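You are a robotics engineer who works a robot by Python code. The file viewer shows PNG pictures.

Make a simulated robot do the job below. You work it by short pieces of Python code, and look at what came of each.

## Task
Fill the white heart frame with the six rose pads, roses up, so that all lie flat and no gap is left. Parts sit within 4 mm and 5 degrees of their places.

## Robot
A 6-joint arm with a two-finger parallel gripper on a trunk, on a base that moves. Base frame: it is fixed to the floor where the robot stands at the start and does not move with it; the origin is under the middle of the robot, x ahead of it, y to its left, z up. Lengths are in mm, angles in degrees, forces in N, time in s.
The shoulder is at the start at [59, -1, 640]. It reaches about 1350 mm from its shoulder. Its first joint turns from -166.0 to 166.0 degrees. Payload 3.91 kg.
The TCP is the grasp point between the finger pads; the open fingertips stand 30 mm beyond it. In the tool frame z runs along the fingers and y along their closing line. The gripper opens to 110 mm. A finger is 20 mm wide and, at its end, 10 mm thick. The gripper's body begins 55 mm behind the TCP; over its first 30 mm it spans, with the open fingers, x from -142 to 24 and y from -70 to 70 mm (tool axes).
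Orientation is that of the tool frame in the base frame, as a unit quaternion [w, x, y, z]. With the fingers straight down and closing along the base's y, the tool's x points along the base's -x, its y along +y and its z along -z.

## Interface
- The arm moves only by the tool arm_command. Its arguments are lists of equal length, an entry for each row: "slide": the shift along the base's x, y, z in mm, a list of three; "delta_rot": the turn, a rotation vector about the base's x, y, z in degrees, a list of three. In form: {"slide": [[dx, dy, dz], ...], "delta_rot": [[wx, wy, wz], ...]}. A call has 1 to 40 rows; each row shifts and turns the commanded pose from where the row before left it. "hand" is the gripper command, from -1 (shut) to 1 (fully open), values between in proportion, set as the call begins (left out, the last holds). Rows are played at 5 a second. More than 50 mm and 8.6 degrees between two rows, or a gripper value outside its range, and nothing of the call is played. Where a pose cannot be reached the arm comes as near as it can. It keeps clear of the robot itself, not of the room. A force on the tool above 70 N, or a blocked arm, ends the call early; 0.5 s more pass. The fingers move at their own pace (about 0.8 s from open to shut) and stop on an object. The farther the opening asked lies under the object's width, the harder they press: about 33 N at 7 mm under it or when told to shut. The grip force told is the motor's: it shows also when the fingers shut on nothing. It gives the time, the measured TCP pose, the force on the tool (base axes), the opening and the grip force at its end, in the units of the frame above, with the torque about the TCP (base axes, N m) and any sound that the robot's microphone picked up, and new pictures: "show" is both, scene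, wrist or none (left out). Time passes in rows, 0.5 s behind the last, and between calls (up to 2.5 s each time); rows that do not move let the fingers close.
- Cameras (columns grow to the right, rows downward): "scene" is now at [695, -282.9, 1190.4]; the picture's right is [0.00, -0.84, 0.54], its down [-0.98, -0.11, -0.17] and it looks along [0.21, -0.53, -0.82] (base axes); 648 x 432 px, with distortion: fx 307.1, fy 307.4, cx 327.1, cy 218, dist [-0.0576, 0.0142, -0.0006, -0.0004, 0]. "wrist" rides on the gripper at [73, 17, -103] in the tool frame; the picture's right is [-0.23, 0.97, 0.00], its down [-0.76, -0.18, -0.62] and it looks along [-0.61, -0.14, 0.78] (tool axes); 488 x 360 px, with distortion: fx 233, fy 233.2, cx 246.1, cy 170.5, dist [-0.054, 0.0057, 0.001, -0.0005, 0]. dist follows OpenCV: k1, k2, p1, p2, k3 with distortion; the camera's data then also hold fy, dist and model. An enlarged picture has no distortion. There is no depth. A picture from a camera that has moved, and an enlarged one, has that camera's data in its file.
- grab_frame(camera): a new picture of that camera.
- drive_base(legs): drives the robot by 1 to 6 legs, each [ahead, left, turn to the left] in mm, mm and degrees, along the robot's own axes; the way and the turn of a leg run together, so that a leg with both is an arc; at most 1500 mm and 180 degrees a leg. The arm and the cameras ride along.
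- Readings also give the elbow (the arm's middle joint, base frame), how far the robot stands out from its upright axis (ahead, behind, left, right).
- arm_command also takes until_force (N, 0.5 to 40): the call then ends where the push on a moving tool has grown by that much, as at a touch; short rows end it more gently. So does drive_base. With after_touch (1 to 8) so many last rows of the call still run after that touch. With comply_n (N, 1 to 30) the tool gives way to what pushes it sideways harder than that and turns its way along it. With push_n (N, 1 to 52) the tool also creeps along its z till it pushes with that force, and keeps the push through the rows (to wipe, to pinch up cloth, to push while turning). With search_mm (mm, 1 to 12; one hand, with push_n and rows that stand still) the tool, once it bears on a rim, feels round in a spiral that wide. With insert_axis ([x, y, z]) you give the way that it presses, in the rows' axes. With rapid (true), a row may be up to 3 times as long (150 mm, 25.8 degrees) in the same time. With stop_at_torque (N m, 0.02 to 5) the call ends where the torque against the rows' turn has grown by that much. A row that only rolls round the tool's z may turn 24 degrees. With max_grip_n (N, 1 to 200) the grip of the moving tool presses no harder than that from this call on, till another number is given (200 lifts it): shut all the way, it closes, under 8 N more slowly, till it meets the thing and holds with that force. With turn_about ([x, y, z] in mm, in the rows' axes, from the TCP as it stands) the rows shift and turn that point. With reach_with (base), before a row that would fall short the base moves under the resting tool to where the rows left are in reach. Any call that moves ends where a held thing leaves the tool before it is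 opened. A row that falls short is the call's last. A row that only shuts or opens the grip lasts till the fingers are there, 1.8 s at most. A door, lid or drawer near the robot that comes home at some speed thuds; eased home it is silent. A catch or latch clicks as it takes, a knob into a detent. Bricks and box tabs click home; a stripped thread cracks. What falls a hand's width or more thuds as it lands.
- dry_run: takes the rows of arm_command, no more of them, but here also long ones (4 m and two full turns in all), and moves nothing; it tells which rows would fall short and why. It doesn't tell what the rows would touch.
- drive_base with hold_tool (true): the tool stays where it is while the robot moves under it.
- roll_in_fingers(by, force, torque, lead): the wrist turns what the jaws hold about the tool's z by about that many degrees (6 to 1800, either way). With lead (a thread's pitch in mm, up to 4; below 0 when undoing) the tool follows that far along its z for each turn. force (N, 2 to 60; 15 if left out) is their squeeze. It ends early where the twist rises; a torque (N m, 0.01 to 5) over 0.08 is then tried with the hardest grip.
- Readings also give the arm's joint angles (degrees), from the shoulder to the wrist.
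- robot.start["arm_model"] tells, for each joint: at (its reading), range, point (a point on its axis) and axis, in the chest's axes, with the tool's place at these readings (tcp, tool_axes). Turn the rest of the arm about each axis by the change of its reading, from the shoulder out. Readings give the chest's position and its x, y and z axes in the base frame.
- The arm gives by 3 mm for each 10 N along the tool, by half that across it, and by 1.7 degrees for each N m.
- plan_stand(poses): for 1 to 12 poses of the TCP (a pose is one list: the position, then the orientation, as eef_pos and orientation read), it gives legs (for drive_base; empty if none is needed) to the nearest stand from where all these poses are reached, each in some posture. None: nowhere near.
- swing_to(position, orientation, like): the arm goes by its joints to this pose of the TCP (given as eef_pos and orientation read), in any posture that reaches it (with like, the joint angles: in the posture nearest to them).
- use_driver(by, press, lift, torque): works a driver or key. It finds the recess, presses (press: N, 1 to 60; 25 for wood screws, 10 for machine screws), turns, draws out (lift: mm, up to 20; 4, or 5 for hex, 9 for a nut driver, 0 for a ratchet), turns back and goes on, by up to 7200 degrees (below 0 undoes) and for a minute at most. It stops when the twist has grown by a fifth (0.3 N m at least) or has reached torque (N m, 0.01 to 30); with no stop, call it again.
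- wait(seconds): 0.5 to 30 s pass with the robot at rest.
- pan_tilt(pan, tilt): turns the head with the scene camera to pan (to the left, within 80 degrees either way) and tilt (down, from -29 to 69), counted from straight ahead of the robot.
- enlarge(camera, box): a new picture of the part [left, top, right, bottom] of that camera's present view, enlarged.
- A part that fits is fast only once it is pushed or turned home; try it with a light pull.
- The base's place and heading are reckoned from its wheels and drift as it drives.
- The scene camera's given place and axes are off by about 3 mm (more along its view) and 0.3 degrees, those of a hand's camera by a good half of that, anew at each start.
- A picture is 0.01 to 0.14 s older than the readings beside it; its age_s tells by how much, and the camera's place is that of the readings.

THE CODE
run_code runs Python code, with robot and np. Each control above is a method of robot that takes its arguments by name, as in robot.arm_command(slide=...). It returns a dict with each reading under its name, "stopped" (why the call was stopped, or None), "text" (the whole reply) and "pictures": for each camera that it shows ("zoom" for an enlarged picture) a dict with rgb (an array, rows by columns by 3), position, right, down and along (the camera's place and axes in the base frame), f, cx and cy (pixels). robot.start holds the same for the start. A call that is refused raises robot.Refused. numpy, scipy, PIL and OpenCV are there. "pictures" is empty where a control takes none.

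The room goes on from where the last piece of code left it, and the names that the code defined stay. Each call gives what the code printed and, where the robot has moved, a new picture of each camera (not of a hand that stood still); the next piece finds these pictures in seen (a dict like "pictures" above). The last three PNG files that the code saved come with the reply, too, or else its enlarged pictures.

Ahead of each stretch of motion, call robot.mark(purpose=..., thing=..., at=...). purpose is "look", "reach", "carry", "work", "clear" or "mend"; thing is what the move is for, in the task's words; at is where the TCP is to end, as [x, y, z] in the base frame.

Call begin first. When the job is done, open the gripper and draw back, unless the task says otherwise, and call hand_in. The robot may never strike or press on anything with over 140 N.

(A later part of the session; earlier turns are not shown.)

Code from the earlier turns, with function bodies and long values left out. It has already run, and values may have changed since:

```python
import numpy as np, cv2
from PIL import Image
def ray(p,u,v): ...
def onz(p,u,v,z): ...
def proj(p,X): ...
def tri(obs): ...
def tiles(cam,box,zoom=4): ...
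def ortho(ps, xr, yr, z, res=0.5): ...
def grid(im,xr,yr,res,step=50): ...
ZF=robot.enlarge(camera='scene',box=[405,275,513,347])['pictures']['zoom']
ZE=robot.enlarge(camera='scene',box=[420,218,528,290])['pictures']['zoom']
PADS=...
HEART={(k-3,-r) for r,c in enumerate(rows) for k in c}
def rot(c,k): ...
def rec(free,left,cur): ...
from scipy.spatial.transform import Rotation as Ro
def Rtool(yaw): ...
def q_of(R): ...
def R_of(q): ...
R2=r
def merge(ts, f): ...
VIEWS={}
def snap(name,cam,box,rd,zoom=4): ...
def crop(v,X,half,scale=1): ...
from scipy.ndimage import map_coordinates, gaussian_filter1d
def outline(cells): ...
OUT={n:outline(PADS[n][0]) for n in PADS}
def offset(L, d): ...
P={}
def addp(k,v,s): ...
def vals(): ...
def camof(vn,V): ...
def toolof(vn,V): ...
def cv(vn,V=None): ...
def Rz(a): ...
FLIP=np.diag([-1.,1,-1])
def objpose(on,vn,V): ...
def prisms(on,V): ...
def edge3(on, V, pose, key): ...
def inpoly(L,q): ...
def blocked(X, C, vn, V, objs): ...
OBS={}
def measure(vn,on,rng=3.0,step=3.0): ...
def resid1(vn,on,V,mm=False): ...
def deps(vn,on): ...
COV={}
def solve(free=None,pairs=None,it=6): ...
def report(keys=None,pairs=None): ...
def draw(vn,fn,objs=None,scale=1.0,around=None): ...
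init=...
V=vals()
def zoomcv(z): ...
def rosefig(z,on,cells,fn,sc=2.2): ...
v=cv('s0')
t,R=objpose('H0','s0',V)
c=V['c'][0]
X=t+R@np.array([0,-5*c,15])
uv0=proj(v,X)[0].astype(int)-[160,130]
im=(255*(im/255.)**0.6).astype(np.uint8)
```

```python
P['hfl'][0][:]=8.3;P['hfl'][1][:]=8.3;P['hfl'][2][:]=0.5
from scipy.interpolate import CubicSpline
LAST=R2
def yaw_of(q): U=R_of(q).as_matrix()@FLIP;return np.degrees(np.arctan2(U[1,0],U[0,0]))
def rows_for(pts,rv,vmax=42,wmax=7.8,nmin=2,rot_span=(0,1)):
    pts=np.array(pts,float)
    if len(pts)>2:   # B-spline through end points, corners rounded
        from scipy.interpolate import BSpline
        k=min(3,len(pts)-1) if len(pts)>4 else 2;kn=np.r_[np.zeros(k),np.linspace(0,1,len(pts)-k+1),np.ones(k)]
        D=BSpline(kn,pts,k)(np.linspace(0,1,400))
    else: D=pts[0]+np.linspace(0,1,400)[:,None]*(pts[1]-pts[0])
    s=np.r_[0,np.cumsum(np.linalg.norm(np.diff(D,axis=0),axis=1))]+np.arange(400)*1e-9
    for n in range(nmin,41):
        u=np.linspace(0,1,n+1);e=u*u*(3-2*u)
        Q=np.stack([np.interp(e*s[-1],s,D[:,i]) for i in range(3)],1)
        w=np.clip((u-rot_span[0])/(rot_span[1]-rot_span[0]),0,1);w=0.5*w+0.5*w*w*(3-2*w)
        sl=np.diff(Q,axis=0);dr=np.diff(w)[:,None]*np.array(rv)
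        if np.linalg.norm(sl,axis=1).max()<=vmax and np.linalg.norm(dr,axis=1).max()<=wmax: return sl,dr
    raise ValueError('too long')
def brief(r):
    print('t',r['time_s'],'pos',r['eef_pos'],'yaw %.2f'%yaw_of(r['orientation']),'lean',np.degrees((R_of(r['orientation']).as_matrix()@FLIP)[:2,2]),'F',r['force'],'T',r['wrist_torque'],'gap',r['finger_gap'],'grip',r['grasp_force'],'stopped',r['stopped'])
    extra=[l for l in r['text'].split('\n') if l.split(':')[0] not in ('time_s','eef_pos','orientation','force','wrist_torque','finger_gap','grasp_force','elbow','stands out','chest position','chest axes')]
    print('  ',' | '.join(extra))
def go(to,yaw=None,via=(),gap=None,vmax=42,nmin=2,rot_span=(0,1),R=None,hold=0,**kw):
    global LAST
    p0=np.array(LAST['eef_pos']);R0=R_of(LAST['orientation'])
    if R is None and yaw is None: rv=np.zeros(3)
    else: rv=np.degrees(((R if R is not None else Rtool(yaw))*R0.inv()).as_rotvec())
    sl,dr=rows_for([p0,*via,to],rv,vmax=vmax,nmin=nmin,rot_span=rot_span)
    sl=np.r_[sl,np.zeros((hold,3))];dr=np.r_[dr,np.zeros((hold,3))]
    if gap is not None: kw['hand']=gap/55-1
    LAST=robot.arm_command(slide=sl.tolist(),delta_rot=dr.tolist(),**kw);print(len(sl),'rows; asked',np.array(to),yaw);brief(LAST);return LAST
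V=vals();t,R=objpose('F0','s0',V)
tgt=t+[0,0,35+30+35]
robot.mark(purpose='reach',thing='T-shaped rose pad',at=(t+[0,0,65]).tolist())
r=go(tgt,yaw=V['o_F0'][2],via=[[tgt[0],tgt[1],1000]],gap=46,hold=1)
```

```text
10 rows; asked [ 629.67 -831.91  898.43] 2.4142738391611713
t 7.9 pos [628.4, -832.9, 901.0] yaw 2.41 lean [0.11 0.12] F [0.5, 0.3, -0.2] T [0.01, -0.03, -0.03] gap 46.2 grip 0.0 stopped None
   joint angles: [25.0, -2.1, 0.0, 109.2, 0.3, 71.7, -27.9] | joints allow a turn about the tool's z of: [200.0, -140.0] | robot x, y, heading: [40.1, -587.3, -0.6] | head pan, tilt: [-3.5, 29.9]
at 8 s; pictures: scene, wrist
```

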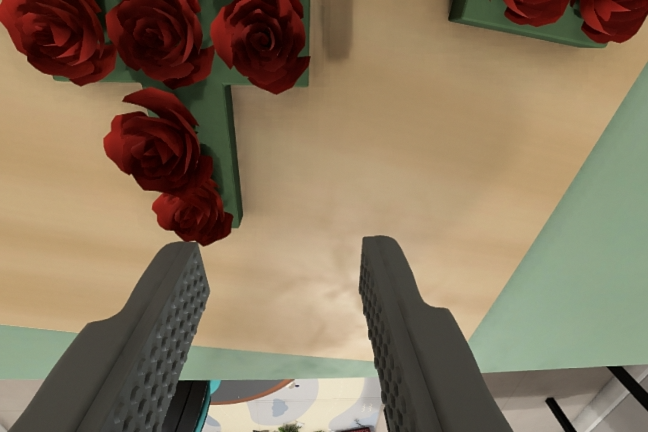

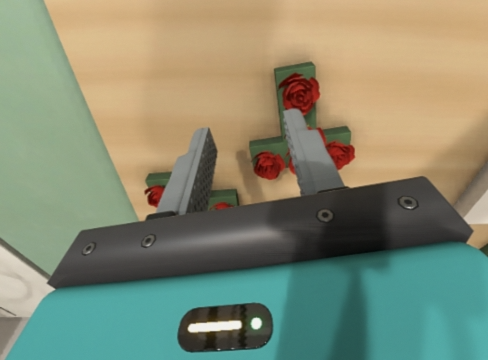

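```python
R3=LAST;print(R3['text'])
for c in ('scene','wrist'): print(c,{k:v for k,v in seen[c].items() if k!='rgb'})
v=snap('s3','scene',[0,0,648,400],R3,3);v['stop']='3';v['objs']=list(init)
v=snap('w3','wrist',[60,0,420,230],R3,3);v['stop']='3';v['objs']=list(init)
draw('s3','a.png',objs=['F0','E0']);draw('w3','b.png',objs=['F0','E0'])
```

```text
time_s: 7.9
eef_pos: [628.4, -832.9, 901.0]
orientation: [-0.001, -0.021, 1.0, -0.001]
force: [0.5, 0.3, -0.2]
wrist_torque: [0.01, -0.03, -0.03]
finger_gap: 46.2
grasp_force: 0.0
joint angles: [25.0, -2.1, 0.0, 109.2, 0.3, 71.7, -27.9]
elbow: [118.6, -596.8, 1234.0]
joints allow a turn about the tool's z of: [200.0, -140.0]
robot x, y, heading: [40.1, -587.3, -0.6]
stands out: [704.0, 303.0, 305.0, 305.0]
chest position: [110.8, -589.6, 640.5]
chest axes: [[0.9998, -0.0065, -0.0212], [0.0065, 1.0, 0.0008], [0.0211, -0.0009, 0.9998]]
head pan, tilt: [-3.5, 29.9]
scene {'position': array([ 690.6, -834.7,  942. ]), 'right': array([ 0.04, -1.  ,  0.06]), 'down': array([-0.87, -0.  ,  0.5 ]), 'along': array([-0.5 , -0.08, -0.86]), 'f': 307.1, 'cx': 327.1, 'cy': 218.0, 'fy': 307.4, 'dist': array([-0.06,  0.01, -0.  , -0.  ,  0.  ]), 'model': 'radial', 'age_s': 0.042}
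wrist {'position': array([ 554. , -818.6, 1005.8]), 'right': array([ 0.19,  0.98, -0.  ]), 'down': array([ 0.77, -0.14,  0.62]), 'along': array([ 0.61, -0.12, -0.78]), 'f': 233.0, 'cx': 246.1, 'cy': 170.5, 'fy': 233.2, 'dist': array([-0.05,  0.01,  0.  , -0.  ,  0.  ]), 'model': 'radial', 'age_s': 0.021}
at 8 s; pictures: a.png, b.png
```

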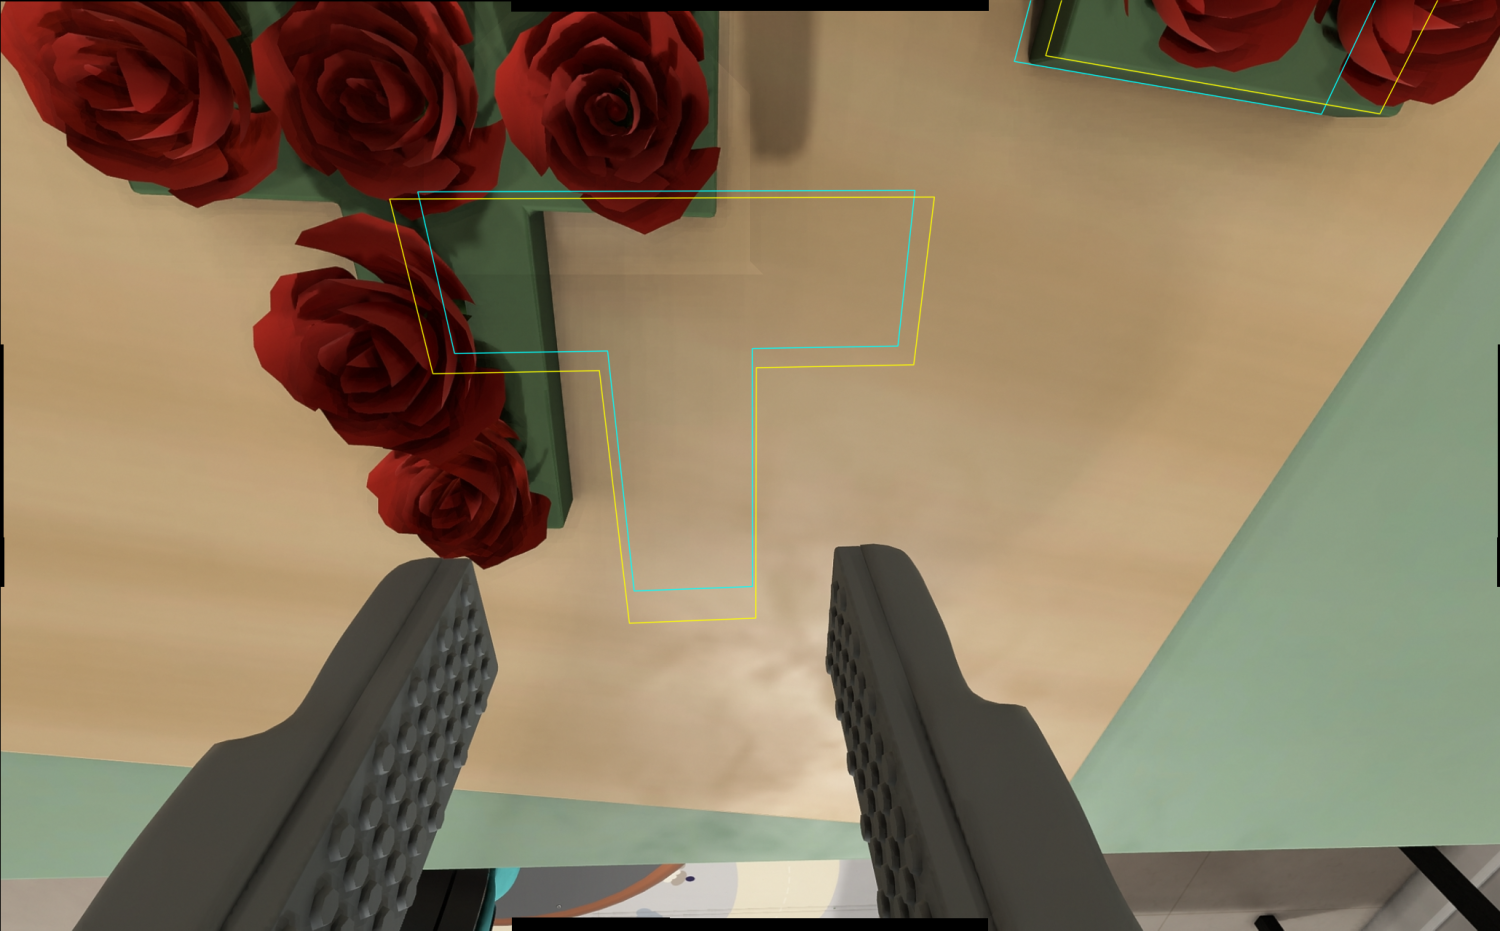

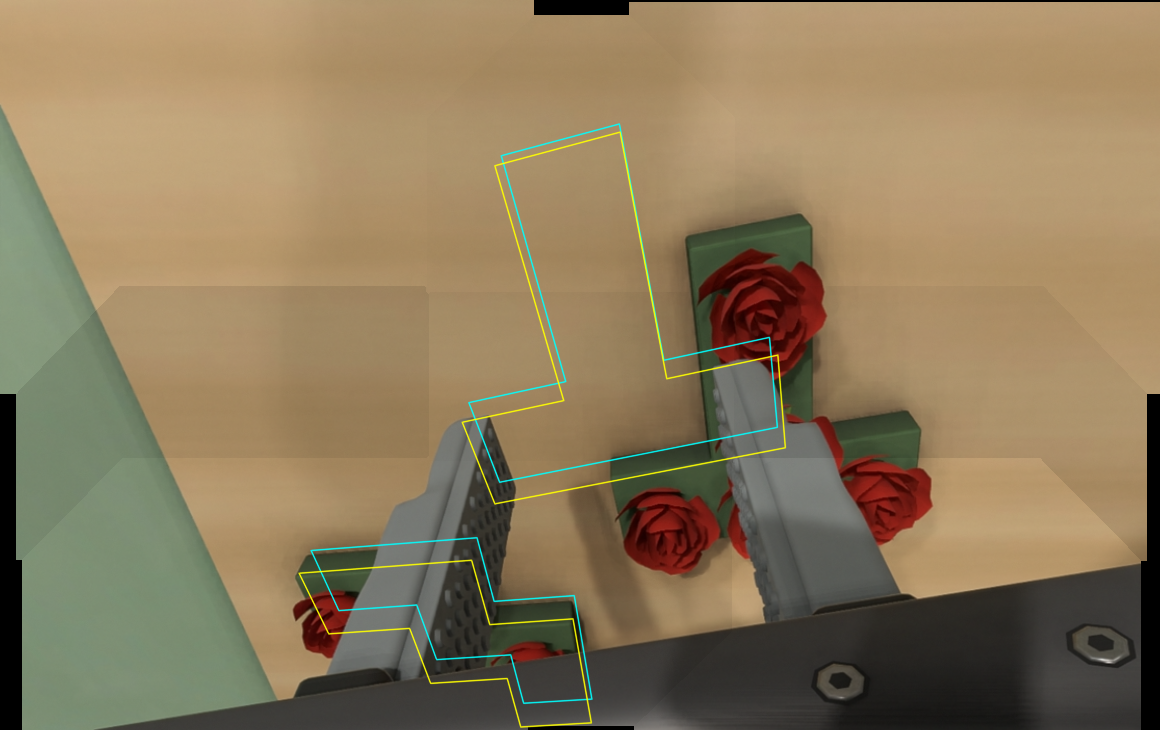

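```python
v=cv('w3');zb=vals()['zb'][0]
a=onz(v,686,236,zb);b=onz(v,803,214,zb);print(a,b)
yaw=np.degrees(np.arctan2(*(b-a)[[1,0]]))-90;ctr=(a+b)/2+Rz(yaw)@[48,0,0];print(ctr,yaw)
addp('o_F2',[ctr[0],ctr[1],yaw],[50,50,30])
for vn in ('s3','w3'): VIEWS[vn]['objs']=[o for o in init if o!='F0']+['F2']
addp('pose_3',np.zeros(6),[.4,.4,.4,.06,.06,.06]);addp('pose_2',np.zeros(6),[.4,.4,.4,.06,.06,.06])
for rng in (6,3,1.5,1):
    for vn in ('s3','w3'):
        for on in ('F2','E0'): measure(vn,on,rng,2.5)
    solve(free=None if rng<6 else ['o_F2'])
report()
draw('s3','a.png',objs=['F2','E0']);draw('w3','b.png',objs=['F2','E0'])
```

```text
[ 610.76 -804.52  798.8 ] [ 611.04 -772.6   798.8 ]
[ 658.9  -788.97  798.8 ] -0.4944161936810474
c [32.] +- [0.1]
gp [0.48] +- [0.06]
gf [0.41] +- [0.49]
hp [13.05] +- [0.22]
zb [804.53] +- [1.7]
hf [21.02] +- [0.87]
hfl [8.3] +- [0.5]
rb [0.98] +- [0.21]
rim [ 126.22 -125.86   30.71 -190.22] +- [0.89 0.54 0.89 1.09]
tilt [0.08 0.12] +- [0.11 0.12]
cam_wrist [-2.08  1.21  2.1   0.04  0.14  0.08] +- [1.43 1.42 1.41 0.11 0.12 0.17]
cam_scene [ 1.96 -1.37 -1.79  0.15 -0.02 -0.14] +- [1.43 1.42 1.41 0.11 0.11 0.17]
cam_scene0 [ 1.31 -2.69 -0.91  0.19  0.24  0.15] +- [2.35 2.25 1.87 0.12 0.13 0.18]
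o_A0 [ 922.15 -454.49  -23.67] +- [2.2  2.06 0.34]
o_B0 [ 895.6  -640.79  -14.23] +- [1.89 1.82 0.35]
o_C0 [ 860.69 -764.77   -6.36] +- [1.74 1.71 0.26]
o_D0 [ 882.35 -918.13  -15.69] +- [1.78 1.78 0.28]
o_E0 [ 746.   -912.13   -4.96] +- [1.6  1.61 0.21]
o_F0 [ 628.71 -832.2     2.39] +- [1.53 1.54 0.2 ]
o_H0 [ 739.62 -388.93  -10.91] +- [2.15 2.   0.19]
o_F2 [ 657.64 -790.45   -0.12] +- [1.52 1.52 0.19]
pose_3 [ 0.19  0.05 -0.07 -0.   -0.01  0.01] +- [0.35 0.36 0.4  0.06 0.06 0.06]
pose_2 [-0.18 -0.04  0.06 -0.01  0.01 -0.01] +- [0.35 0.36 0.4  0.05 0.06 0.06]
s0/A0 n47 0.02; s0/B0 n63 0.03; s0/C0 n59 0.03; s0/D0 n65 0.06; s0/E0 n77 0.09; s0/F0 n63 0.05; s0/H0 n333 0.02; s2/E0 n23 0.07; s2/F0 n48 0.03; s2/H0 n20 0.09; w2/A0 n38 0.02; w2/B0 n30 0.02; w2/C0 n53 0.07; w2/D0 n49 0.05; w2/E0 n47 0.04; w2/F0 n63 0.06; w2/H0 n155 0.02; s3/F2 n47 0.02; s3/E0 n27 0.05; w3/F2 n84 0.03; w3/E0 n36 0.05
at 8 s; pictures: a.png, b.png
```

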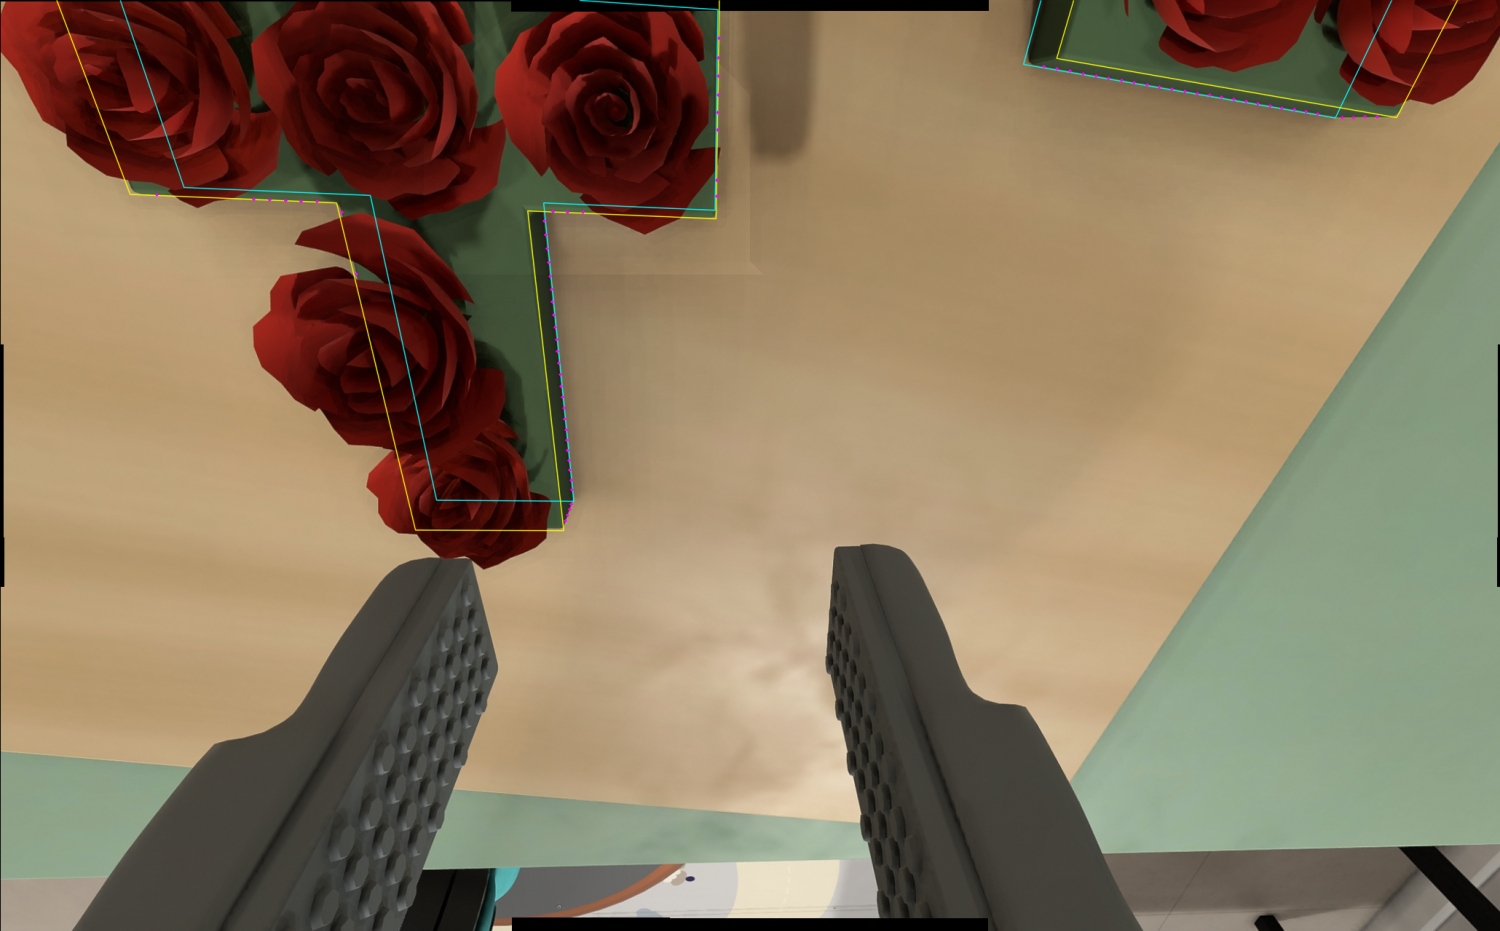

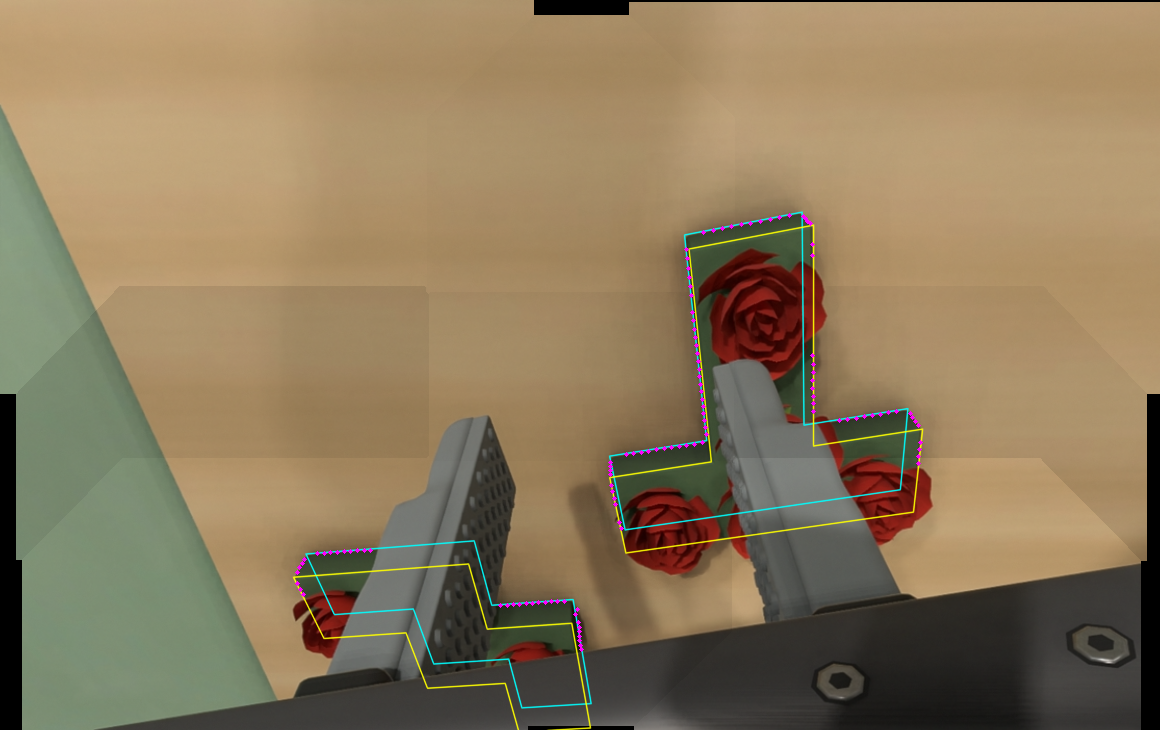

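```python
def tipfig(vn,gap,fn,half=70,sc=5):
    V=vals();v=cv(vn,V);t,Rt=toolof(vn,V);out=[]
    for sy in (1,-1):
        X=t+np.array([[-10,sy*gap/2,0],[-10,sy*gap/2,30],[10,sy*gap/2,30],[10,sy*gap/2,0]])@Rt.T;uv=proj(v,X)
        c0=(uv[1:3].mean(0)-half).astype(int);im=cv2.resize(v['rgb'][c0[1]:c0[1]+2*half,c0[0]:c0[0]+2*half],None,fx=sc,fy=sc,interpolation=cv2.INTER_CUBIC)
        im=(255*(im/255.)**0.7).astype(np.uint8)
        cv2.polylines(im,[((uv-c0+.5)*sc-.5).astype(np.int32)],False,(255,0,0),1);out.append(im);print(vn,sy,c0,uv[1:3].ravel())
    Image.fromarray(np.hstack(out)).save(fn)
tipfig('s3',46.2,'a.png',half=120,sc=3);tipfig('w3',46.2,'b.png',half=72,sc=5)
```

```text
s3 1 [577 739] [679.47 781.16 716.16 938.27]
s3 -1 [1040  721] [1167.52  764.31 1154.16  918.93]
w3 1 [630 337] [709.06 451.1  695.67 367.05]
w3 -1 [420 380] [507.23 490.97 477.87 413.98]
at 8 s; pictures: a.png, b.png
```

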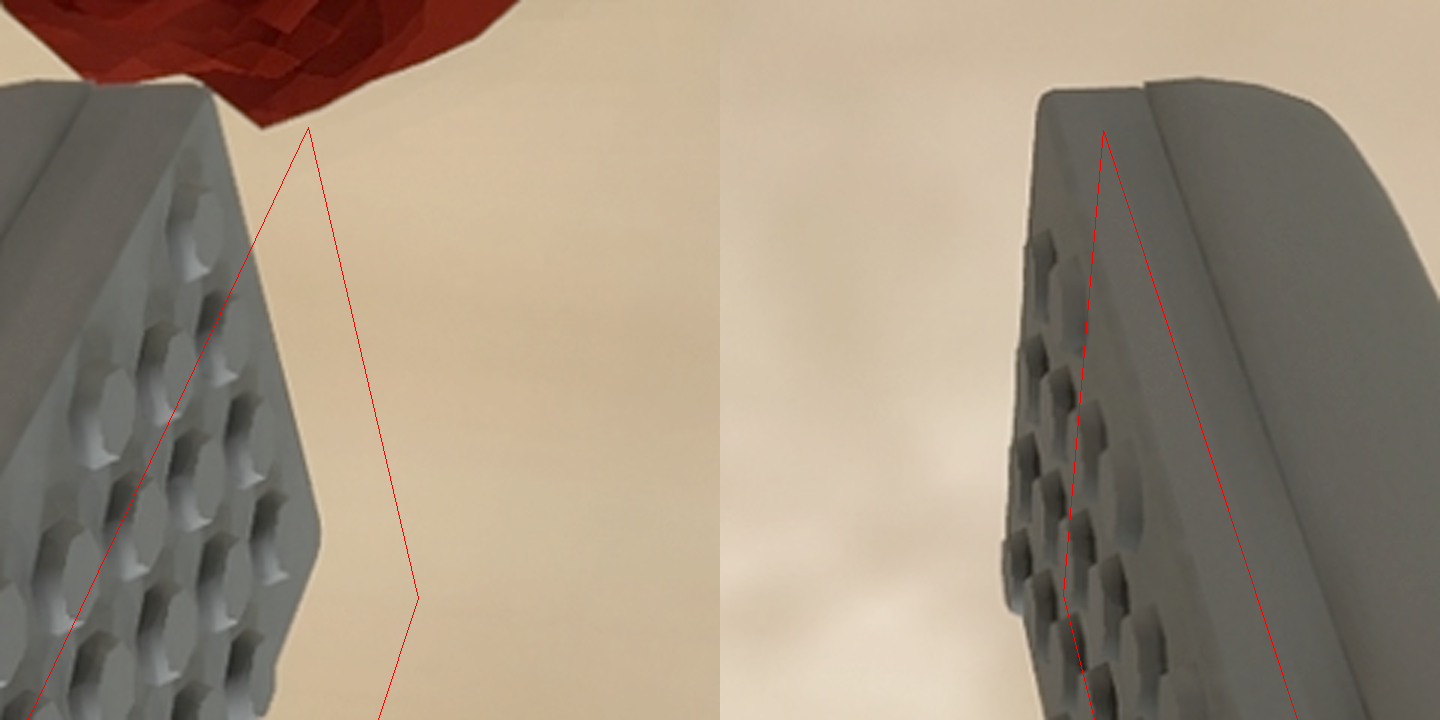

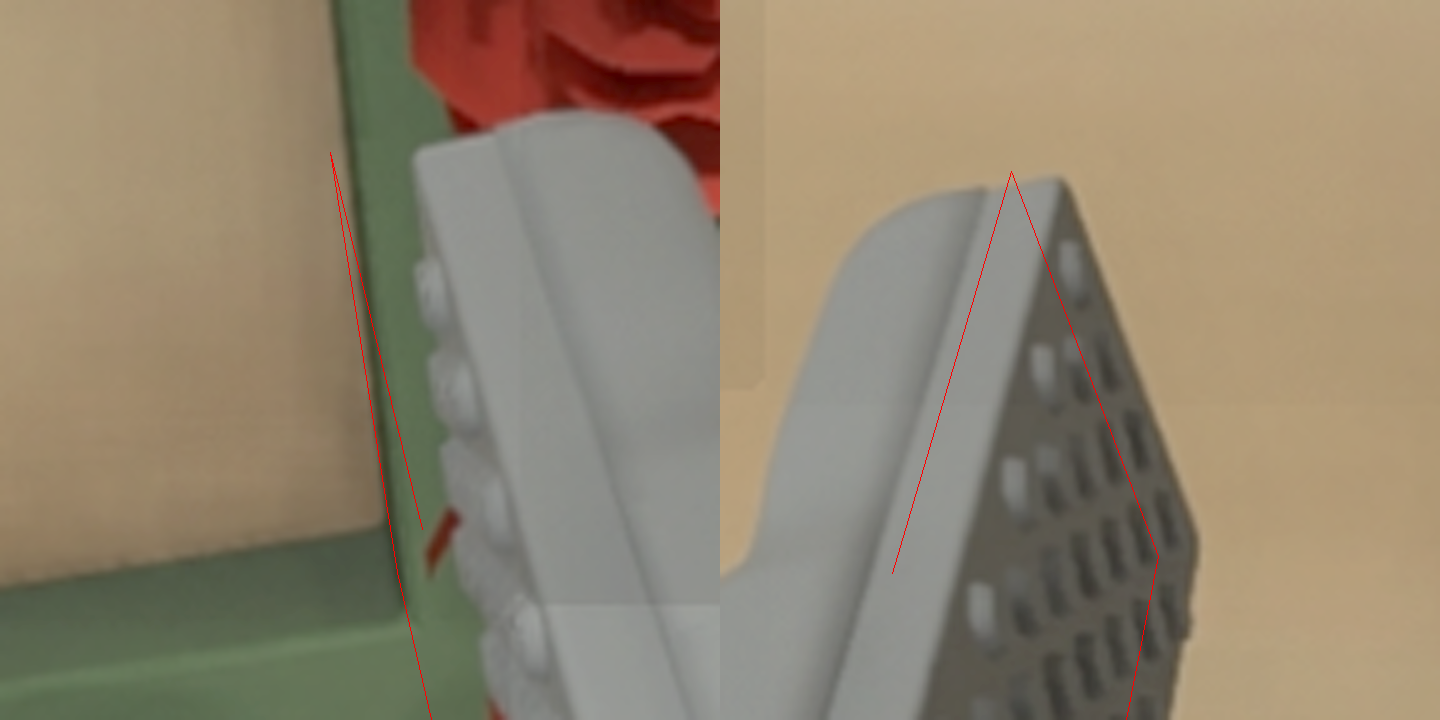

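```python
V=vals();s=cv('s3');w=cv('w3');t,Rt=toolof('s3',V)
TP=[]
for a,b in [((684.3,917.3),(713,367)),((1134.5,902),(488.2,415.4)),((1147,751),(515.8,488))]:
    X,e=tri([(s,*a),(w,*b)]);TP.append((X-t)@Rt);print(TP[-1],e)
o,d=ray(s,647.3,767.3);o=(o-t)@Rt;d=d@Rt;zt=np.mean([p[2] for p in TP]);p4=o+d*(zt-o[2])/d[2];print(p4)
ctr=np.mean(TP+[p4],0);print('tip centre in tool frame',ctr)
```

```text
[ 8.44 26.56 31.68] [0.04, 0.04]
[  8.63 -21.26  31.2 ] [0.18, 0.18]
[-10.6  -21.36  31.52] [0.04, 0.04]
[-10.71  26.35  31.47]
tip centre in tool frame [-1.06  2.57 31.47]
at 8 s; pictures: none, as the robot has not moved
```

```python
sh=np.array([0,0,30])-ctr
for c in ('wrist','scene'):
    P['cam_'+c][0][:3]+=sh
P['cam_wrist'][1][:3]=P['cam_wrist'][0][:3];P['cam_wrist'][2][:3]=0.25
P['cam_scene'][1][:3]=P['cam_scene'][0][:3];P['cam_scene'][2][:3]=0.5
P['c'][1][:]=32;P['c'][2][:]=0.02
solve();report(keys=['c','zb','hf','hp','tilt','cam_wrist','cam_scene','o_F2','o_H0'])
V=vals();t,R=objpose('F2','s3',V);tgt=t+[0,0,66]
robot.mark(purpose='reach',thing='T-shaped rose pad',at=tgt.tolist())
r=go(tgt,yaw=V['o_F2'][2],via=[[tgt[0]-6,tgt[1]-8,901],[tgt[0],tgt[1],899]],vmax=16,hold=1)
```

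```text
c [32.] +- [0.02]
zb [806.01] +- [0.72]
hf [21.02] +- [0.86]
hp [13.05] +- [0.21]
tilt [0.08 0.11] +- [0.11 0.12]
cam_wrist [-1.02 -1.35  0.65  0.04  0.13  0.1 ] +- [0.23 0.23 0.23 0.11 0.1  0.14]
cam_scene [ 3.03 -3.98 -3.3   0.16 -0.04 -0.12] +- [0.32 0.36 0.34 0.11 0.1  0.15]
o_F2 [ 656.71 -793.11   -0.13] +- [0.62 0.65 0.17]
o_H0 [ 738.79 -391.58  -10.92] +- [1.45 0.92 0.16]
s0/A0 n47 0.03; s0/B0 n63 0.03; s0/C0 n59 0.03; s0/D0 n65 0.06; s0/E0 n77 0.09; s0/F0 n63 0.05; s0/H0 n333 0.02; s2/E0 n23 0.07; s2/F0 n48 0.03; s2/H0 n20 0.10; w2/A0 n38 0.02; w2/B0 n30 0.02; w2/C0 n53 0.07; w2/D0 n49 0.05; w2/E0 n47 0.04; w2/F0 n63 0.06; w2/H0 n155 0.02; s3/F2 n47 0.02; s3/E0 n27 0.05; w3/F2 n84 0.03; w3/E0 n36 0.05
8 rows; asked [ 656.71 -793.11  871.89] -0.13301745982857807
t 9.7 pos [656.6, -791.9, 869.5] yaw 0.11 lean [-0.    0.23] F [0.4, -0.7, 0.1] T [-0.02, 0.0, 0.0] gap 46.2 grip 0.1 stopped None
   joint angles: [20.1, -0.4, 0.0, 110.9, 0.1, 68.2, -20.7] | joints allow a turn about the tool's z of: [190.0, -150.0] | robot x, y, heading: [40.1, -587.3, -0.6] | head pan, tilt: [-3.5, 29.9]
at 10 s; pictures: scene, wrist
```

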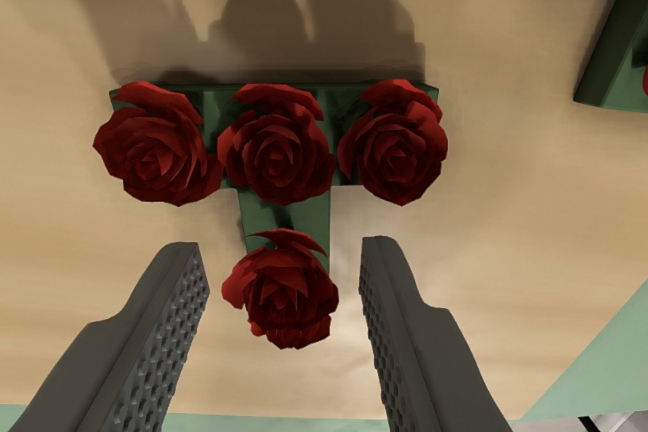

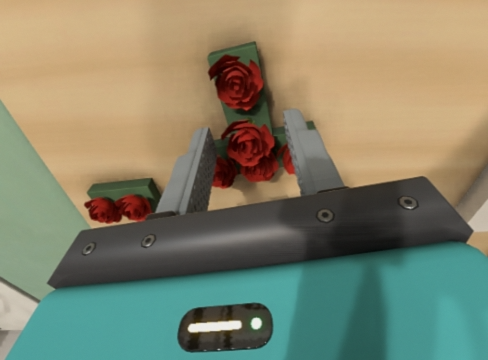

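```python
WORLD=['A0','B0','C0','D0','E0','H0','F2'];NS=3
def look(objs,rngs=(4,2,1),free=None,sbox=[0,0,648,400],wbox=[40,0,470,235],zoom=3,sig=[.5,.5,.5,.08,.08,.08],hand=None):
    global NS
    NS+=1;st=str(NS);addp('pose_'+st,np.zeros(6),sig)
    for n,cam,box in (('s','scene',sbox),('w','wrist',wbox)):
        v=snap(n+st,cam,box,LAST,zoom);v['stop']=st;v['objs']=list(WORLD)+([hand] if hand else [])
    refit(objs,rngs,free);return st
def refit(objs,rngs=(2,1),free=None,st=None):
    st=st or str(NS);prs=[(n+st,o) for n in 'sw' for o in objs];fr=['pose_'+st]+list(free or [])
    for rng in rngs:
        for vn,on in prs: measure(vn,on,rng,2.5)
        solve(free=fr,pairs=[p for p in OBS if p in prs or 'o_'+p[1] in fr])
    report(keys=fr,pairs=prs)
def show(objs,st=None):
    st=st or str(NS);draw('s'+st,'a.png',objs=objs,scale=0.75);draw('w'+st,'b.png',objs=objs)
def rel(on,st=None):
    V=vals();vn='s'+(st or str(NS));t,Rt=toolof(vn,V);U=Rt@FLIP;p,R=objpose(on,vn,V);M=U.T@R
    return np.r_[U.T@(p-t),np.degrees(-M[1,2]),np.degrees(M[0,2]),np.degrees(np.arctan2(M[1,0],M[0,0]))]
look(['F2','E0']);print('pad in tool',rel('F2'))
CMD=np.array([656.7,-792.1,869.4])
LAST=robot.arm_command(slide=[[0,0,0]],delta_rot=[[0,0,0]],hand=-1,max_grip_n=15);brief(LAST)
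```

```text
pose_4 [-0.21 -0.46 -0.43  0.03  0.01  0.2 ] +- [0.09 0.08 0.12 0.06 0.08 0.04]
s4/F2 n32 0.22; s4/E0 n19 0.06; w4/F2 n41 0.37; w4/E0 n36 0.06
pad in tool [  0.33  -0.53 -63.18   0.28   0.1   -0.45]
t 11.1 pos [657.0, -791.7, 869.8] yaw 0.11 lean [-0.    0.11] F [0.4, -0.4, -0.3] T [0.0, 0.02, -0.01] gap 26.5 grip 13.3 stopped None
   mean force: [-0.11, 0.06, -0.05] | joint angles: [20.1, -0.4, 0.0, 110.8, 0.2, 68.3, -20.8] | joints allow a turn about the tool's z of: [190.0, -150.0] | robot x, y, heading: [40.1, -587.3, -0.6] | head pan, tilt: [-3.5, 29.9]
at 11 s; pictures: scene, wrist, 125_zoom.png, 126_zoom.png, 127_zoom.png
```

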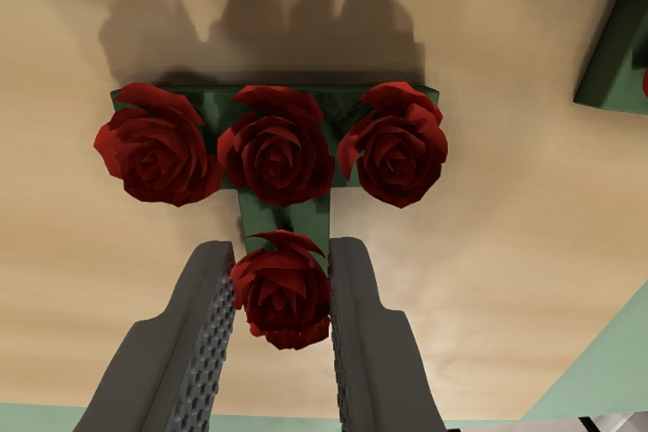

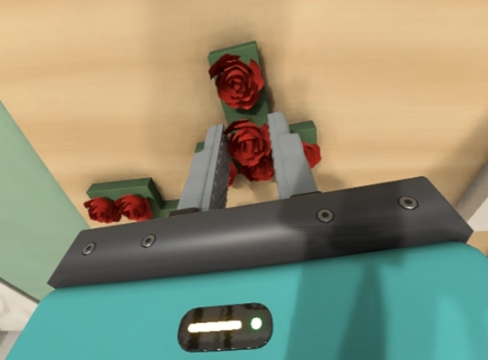

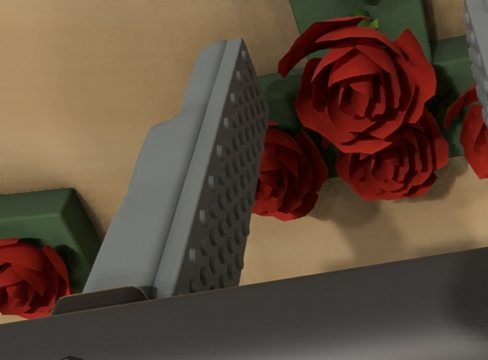

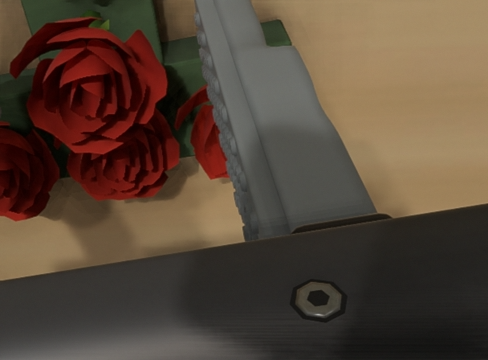

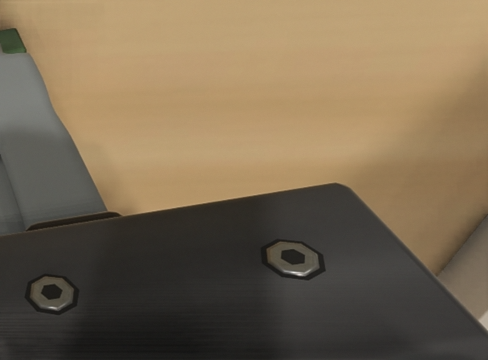

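```python
def Rc_of(v): return Ro.from_matrix(np.stack([v['right'],v['down'],v['along']],1))
for st in '234':
    s=VIEWS['s'+st];w=VIEWS['w'+st];Rt=R_of(s['q'])
    print(st,'w in tool',Rt.inv().apply(w['position']-w['tcp']),np.degrees((Rt.inv()*Rc_of(w)).as_rotvec()),'s in tool',Rt.inv().apply(s['position']-s['tcp']),np.degrees((Rt.inv()*Rc_of(s)).as_rotvec()),'s in w',Rc_of(w).inv().apply(s['position']-w['position']),np.degrees((Rc_of(w).inv()*Rc_of(s)).as_rotvec()))
addp('o_F3',P['o_F2'][0],[50,50,30])
for n in 'sw':
    OBS.pop((n+'4','F2'));VIEWS[n+'4']['objs']=[o if o!='F2' else 'F3' for o in VIEWS[n+'4']['objs']]
refit(['F3','E0'],free=['o_F3'])
solve();report(keys=['zb','tilt','cam_wrist','cam_scene','o_F2','o_F3','o_H0','pose_2','pose_3','pose_4'])
show(['F3','E0'])
```

```text
2 w in tool [  73.03   15.02 -103.02] [-27.32 -34.61  98.63] s in tool [-62.17  -5.82 -40.14] [-20.61  26.19 -86.87] s in w [ 10.37  67.45 134.2 ] [ -3.63 -93.24 138.06]
3 w in tool [  73.95   17.21 -104.68] [-27.33 -34.58  98.7 ] s in tool [-61.99  -4.49 -41.12] [-20.63  26.05 -86.84] s in w [  9.8   67.78 135.27] [ -3.56 -93.16 138.15]
4 w in tool [  73.87   16.84 -101.77] [-27.34 -34.59  98.64] s in tool [-61.09  -5.08 -39.38] [-20.63  26.08 -86.86] s in w [  9.25  67.79 133.81] [ -3.56 -93.21 138.14]
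pose_4 [ 0.22 -0.21 -0.43  0.02 -0.01  0.  ] +- [0.17 0.22 0.13 0.06 0.08 0.07]
o_F3 [ 657.23 -792.87   -0.76] +- [0.17 0.2  0.12]
s4/F3 n34 0.18; s4/E0 n18 0.04; w4/F3 n42 0.29; w4/E0 n36 0.03
zb [806.07] +- [0.63]
tilt [0.1  0.04] +- [0.11 0.11]
cam_wrist [-0.92 -1.39  0.57  0.02  0.08  0.14] +- [0.23 0.23 0.23 0.1  0.1  0.14]
cam_scene [ 2.63 -3.83 -2.95  0.16 -0.02 -0.11] +- [0.3  0.35 0.32 0.11 0.1  0.14]
o_F2 [ 656.96 -792.76   -0.17] +- [0.54 0.57 0.17]
o_F3 [ 657.37 -793.04   -0.6 ] +- [0.54 0.57 0.2 ]
o_H0 [ 739.34 -391.53  -10.95] +- [1.36 0.82 0.16]
pose_2 [-0.15 -0.02 -0.   -0.01  0.02  0.  ] +- [0.34 0.35 0.33 0.05 0.05 0.06]
pose_3 [ 0.1   0.27  0.08  0.01 -0.    0.01] +- [0.3  0.31 0.29 0.05 0.06 0.06]
pose_4 [ 0.09 -0.37 -0.15  0.   -0.01 -0.01] +- [0.34 0.36 0.32 0.07 0.08 0.08]
s0/A0 n47 0.03; s0/B0 n63 0.03; s0/C0 n59 0.03; s0/D0 n65 0.06; s0/E0 n77 0.10; s0/F0 n63 0.06; s0/H0 n333 0.02; s2/E0 n23 0.02; s2/F0 n48 0.06; s2/H0 n20 0.09; w2/A0 n38 0.02; w2/B0 n30 0.02; w2/C0 n53 0.07; w2/D0 n49 0.05; w2/E0 n47 0.05; w2/F0 n63 0.06; w2/H0 n155 0.03; s3/F2 n47 0.05; s3/E0 n27 0.04; w3/F2 n84 0.09; w3/E0 n36 0.08; s4/E0 n18 0.04; w4/E0 n36 0.04; s4/F3 n34 0.10; w4/F3 n42 0.19
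at 11 s; pictures: a.png, b.png
```

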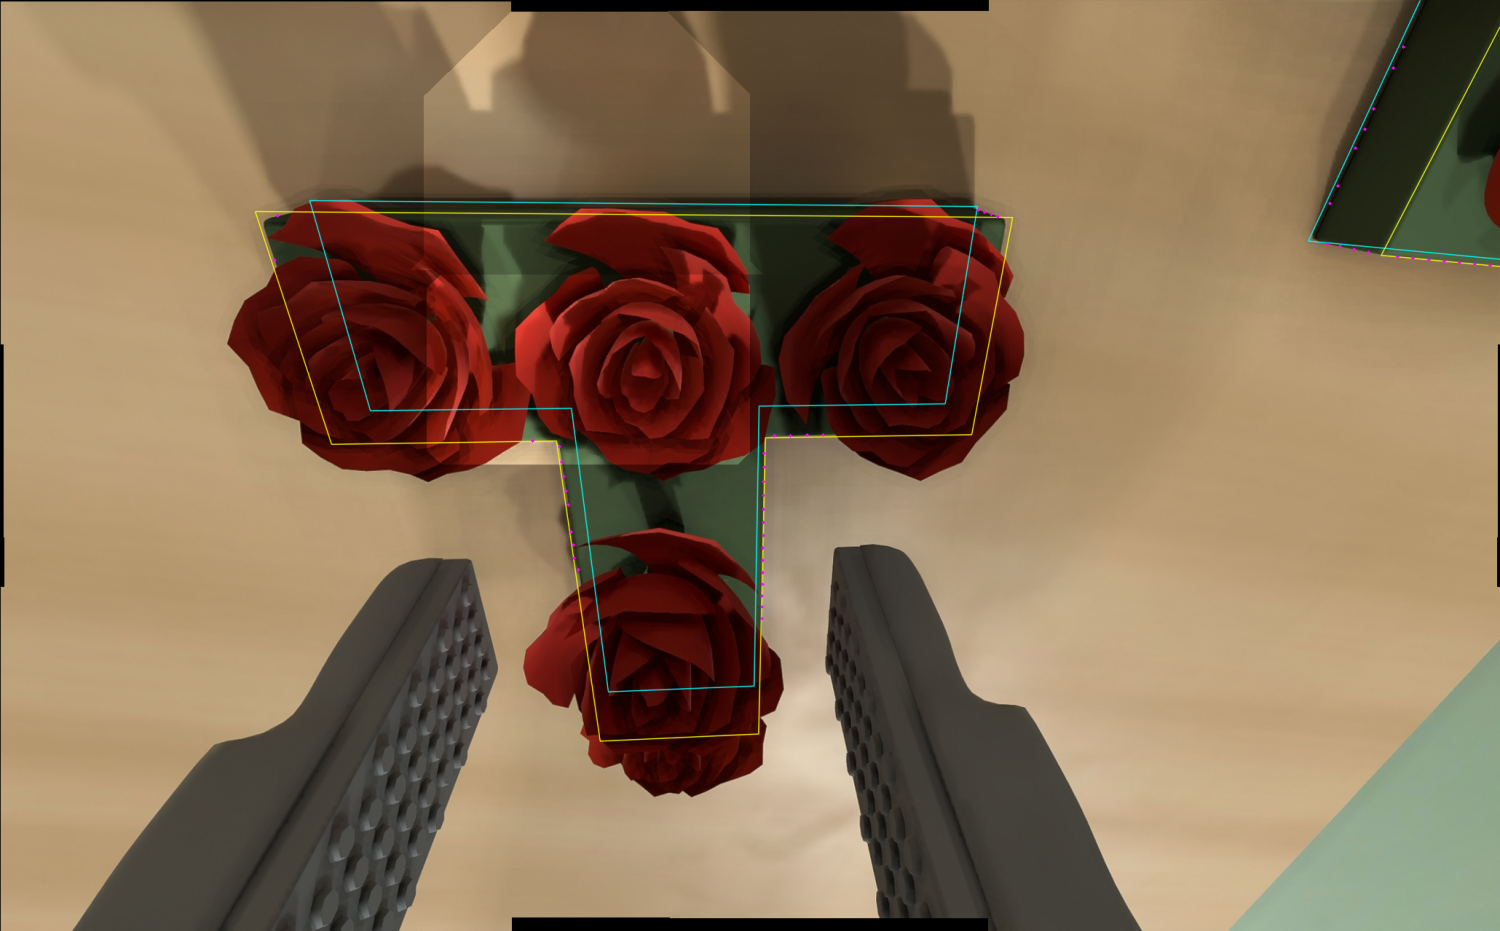

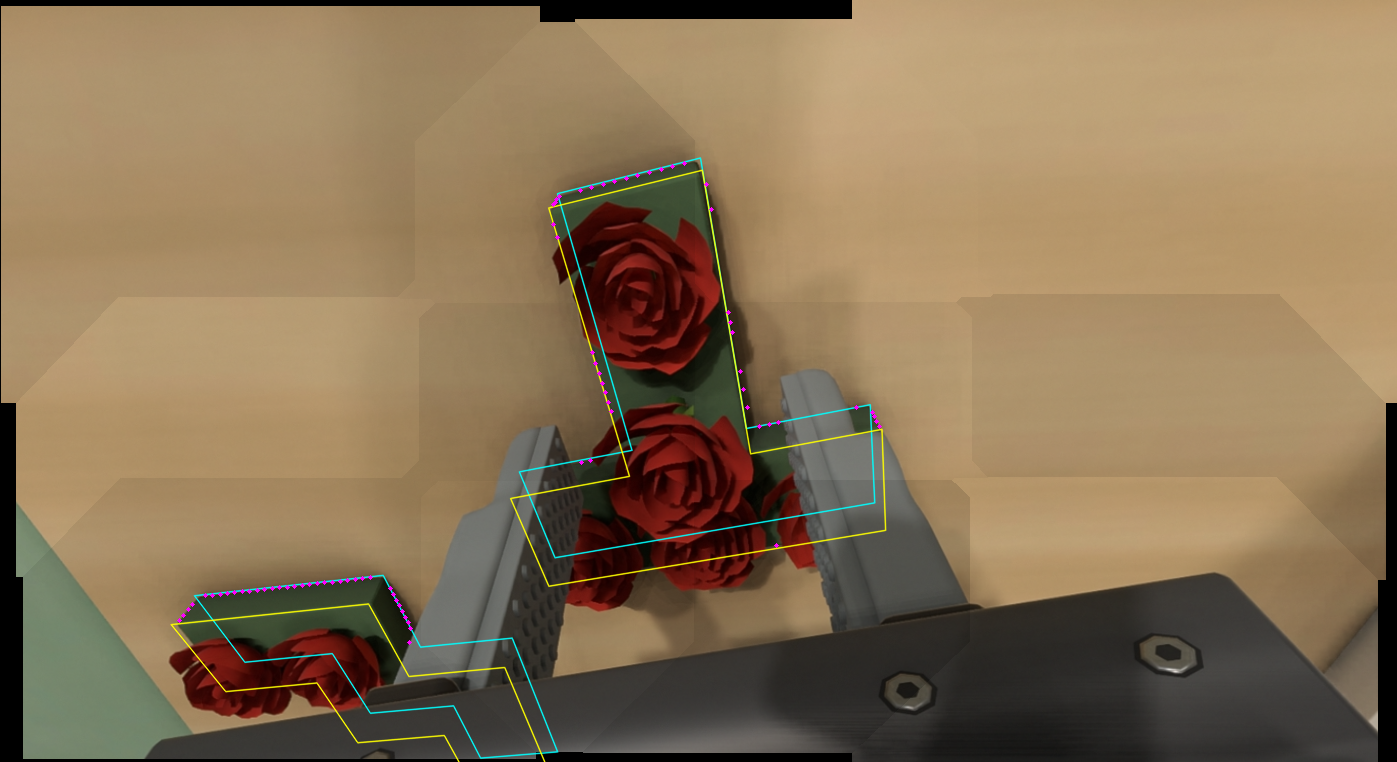

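```python
EXT={}
for n,cam in (('s','scene'),('w','wrist')):
    v=VIEWS[n+'3'];Rt=R_of(v['q'])
    EXT[cam]=(Rt.inv().apply(v['position']-v['tcp']),Ro.concatenate([R_of(VIEWS[n+k]['q']).inv()*Rc_of(VIEWS[n+k]) for k in '234']).mean())
NOM={'wrist':np.array([73.3,16.8,-103.]),'scene':np.array([-62.,-5.,-40.1])}
def fuse(rd,pics):
    Rt=Ro.concatenate([R_of(rd['orientation'])]+[Rc_of(pics[c])*EXT[c][1].inv() for c in pics]).mean()
    T=np.array([rd['eef_pos']]+[pics[c]['position']-Rt.apply(NOM[c]) for c in pics])
    return T.mean(0),Rt,T
def rigid(st):
    s=VIEWS['s'+st];w=VIEWS['w'+st]
    t,Rt,T=fuse(dict(eef_pos=s['tcp'],orientation=s['q']),{'scene':s,'wrist':w});print('stop',st,'fused',t,'spread',(T-t).ravel())
    for v in (s,w):
        M=(Rt*EXT[v['cam']][1]).as_matrix();v.update(tcp=t,q=np.array(q_of(Rt)),position=t+Rt.apply(EXT[v['cam']][0]),right=M[:,0],down=M[:,1],along=M[:,2])
for st in '234': rigid(st);addp('pose_'+st,np.zeros(6),[.6,.6,.6,.06,.06,.06])
def look(objs,rngs=(4,2,1),free=None,sbox=[0,0,648,400],wbox=[40,0,470,235],zoom=3,sig=[.6,.6,.6,.06,.06,.06],hand=None):
    global NS
    NS+=1;st=str(NS);addp('pose_'+st,np.zeros(6),sig)
    for n,cam,box in (('s','scene',sbox),('w','wrist',wbox)):
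        v=snap(n+st,cam,box,LAST,zoom);v['stop']=st;v['objs']=list(WORLD)+([hand] if hand else [])
    rigid(st);refit(objs,rngs,free);return st
solve()
for vn,on in list(OBS): measure(vn,on,1.2,2.5)
solve();report()
print(rel('F3','4'))
```

```text
stop 2 fused [ 604.03 -829.79 1129.82] spread [-0.13  0.89 -0.02  0.02  0.03  0.03  0.11 -0.91 -0.01]
stop 3 fused [ 628.17 -832.59  901.9 ] spread [ 0.23 -0.31 -0.9   0.2   0.24  0.11 -0.43  0.07  0.79]
stop 4 fused [ 656.11 -791.91  868.85] spread [ 0.49  0.01  0.65 -0.42 -0.07 -0.07 -0.07  0.07 -0.58]
c [32.] +- [0.02]
gp [0.48] +- [0.05]
gf [0.4] +- [0.47]
hp [13.08] +- [0.18]
zb [807.4] +- [0.69]
hf [21.13] +- [0.84]
hfl [8.3] +- [0.5]
rb [1.06] +- [0.18]
rim [ 126.23 -125.88   30.56 -190.22] +- [0.76 0.39 0.86 0.86]
tilt [0.05 0.02] +- [0.11 0.12]
cam_wrist [-0.9  -1.3   0.7   0.1   0.04  0.1 ] +- [0.23 0.23 0.23 0.11 0.1  0.14]
cam_scene [ 2.56 -4.2  -3.49  0.09  0.1  -0.14] +- [0.29 0.35 0.31 0.11 0.11 0.14]
cam_scene0 [ 2.97 -4.47 -3.58  0.22  0.13  0.14] +- [1.65 1.04 1.26 0.12 0.13 0.15]
o_A0 [ 921.22 -456.5   -23.65] +- [1.24 1.12 0.32]
o_B0 [ 894.71 -642.82  -14.23] +- [0.86 1.   0.3 ]
o_C0 [ 859.81 -766.79   -6.37] +- [0.71 0.92 0.24]
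o_D0 [ 881.51 -920.23  -15.67] +- [0.76 0.97 0.27]
o_E0 [ 745.09 -914.24   -4.95] +- [0.68 0.74 0.18]
o_F0 [ 627.79 -834.22    2.39] +- [0.62 0.67 0.18]
o_H0 [ 738.67 -390.92  -10.91] +- [1.38 0.87 0.16]
o_F2 [ 656.77 -792.71   -0.09] +- [0.61 0.64 0.17]
pose_3 [ 0.32  0.29  0.06  0.   -0.01  0.01] +- [0.39 0.4  0.38 0.05 0.06 0.06]
pose_2 [ 0.06 -0.27 -0.04 -0.01  0.   -0.  ] +- [0.47 0.48 0.44 0.05 0.06 0.06]
pose_4 [-0.38 -0.01 -0.06 -0.    0.   -0.01] +- [0.41 0.42 0.39 0.05 0.06 0.06]
o_F3 [ 656.77 -792.51   -0.14] +- [0.61 0.63 0.18]
s0/A0 n57 0.03; s0/B0 n69 0.03; s0/C0 n68 0.03; s0/D0 n72 0.04; s0/E0 n89 0.07; s0/F0 n73 0.05; s0/H0 n386 0.01; s2/E0 n27 0.01; s2/F0 n51 0.03; s2/H0 n24 0.04; w2/A0 n46 0.04; w2/B0 n36 0.04; w2/C0 n60 0.06; w2/D0 n56 0.05; w2/E0 n53 0.04; w2/F0 n71 0.03; w2/H0 n177 0.02; s3/F2 n47 0.02; s3/E0 n27 0.03; w3/F2 n84 0.02; w3/E0 n36 0.05; s4/E0 n19 0.02; w4/E0 n38 0.02; s4/F3 n32 0.03; w4/F3 n42 0.05
[  1.03  -0.35 -61.53   0.28   0.03  -0.25]
at 11 s; pictures: none, as the robot has not moved
```

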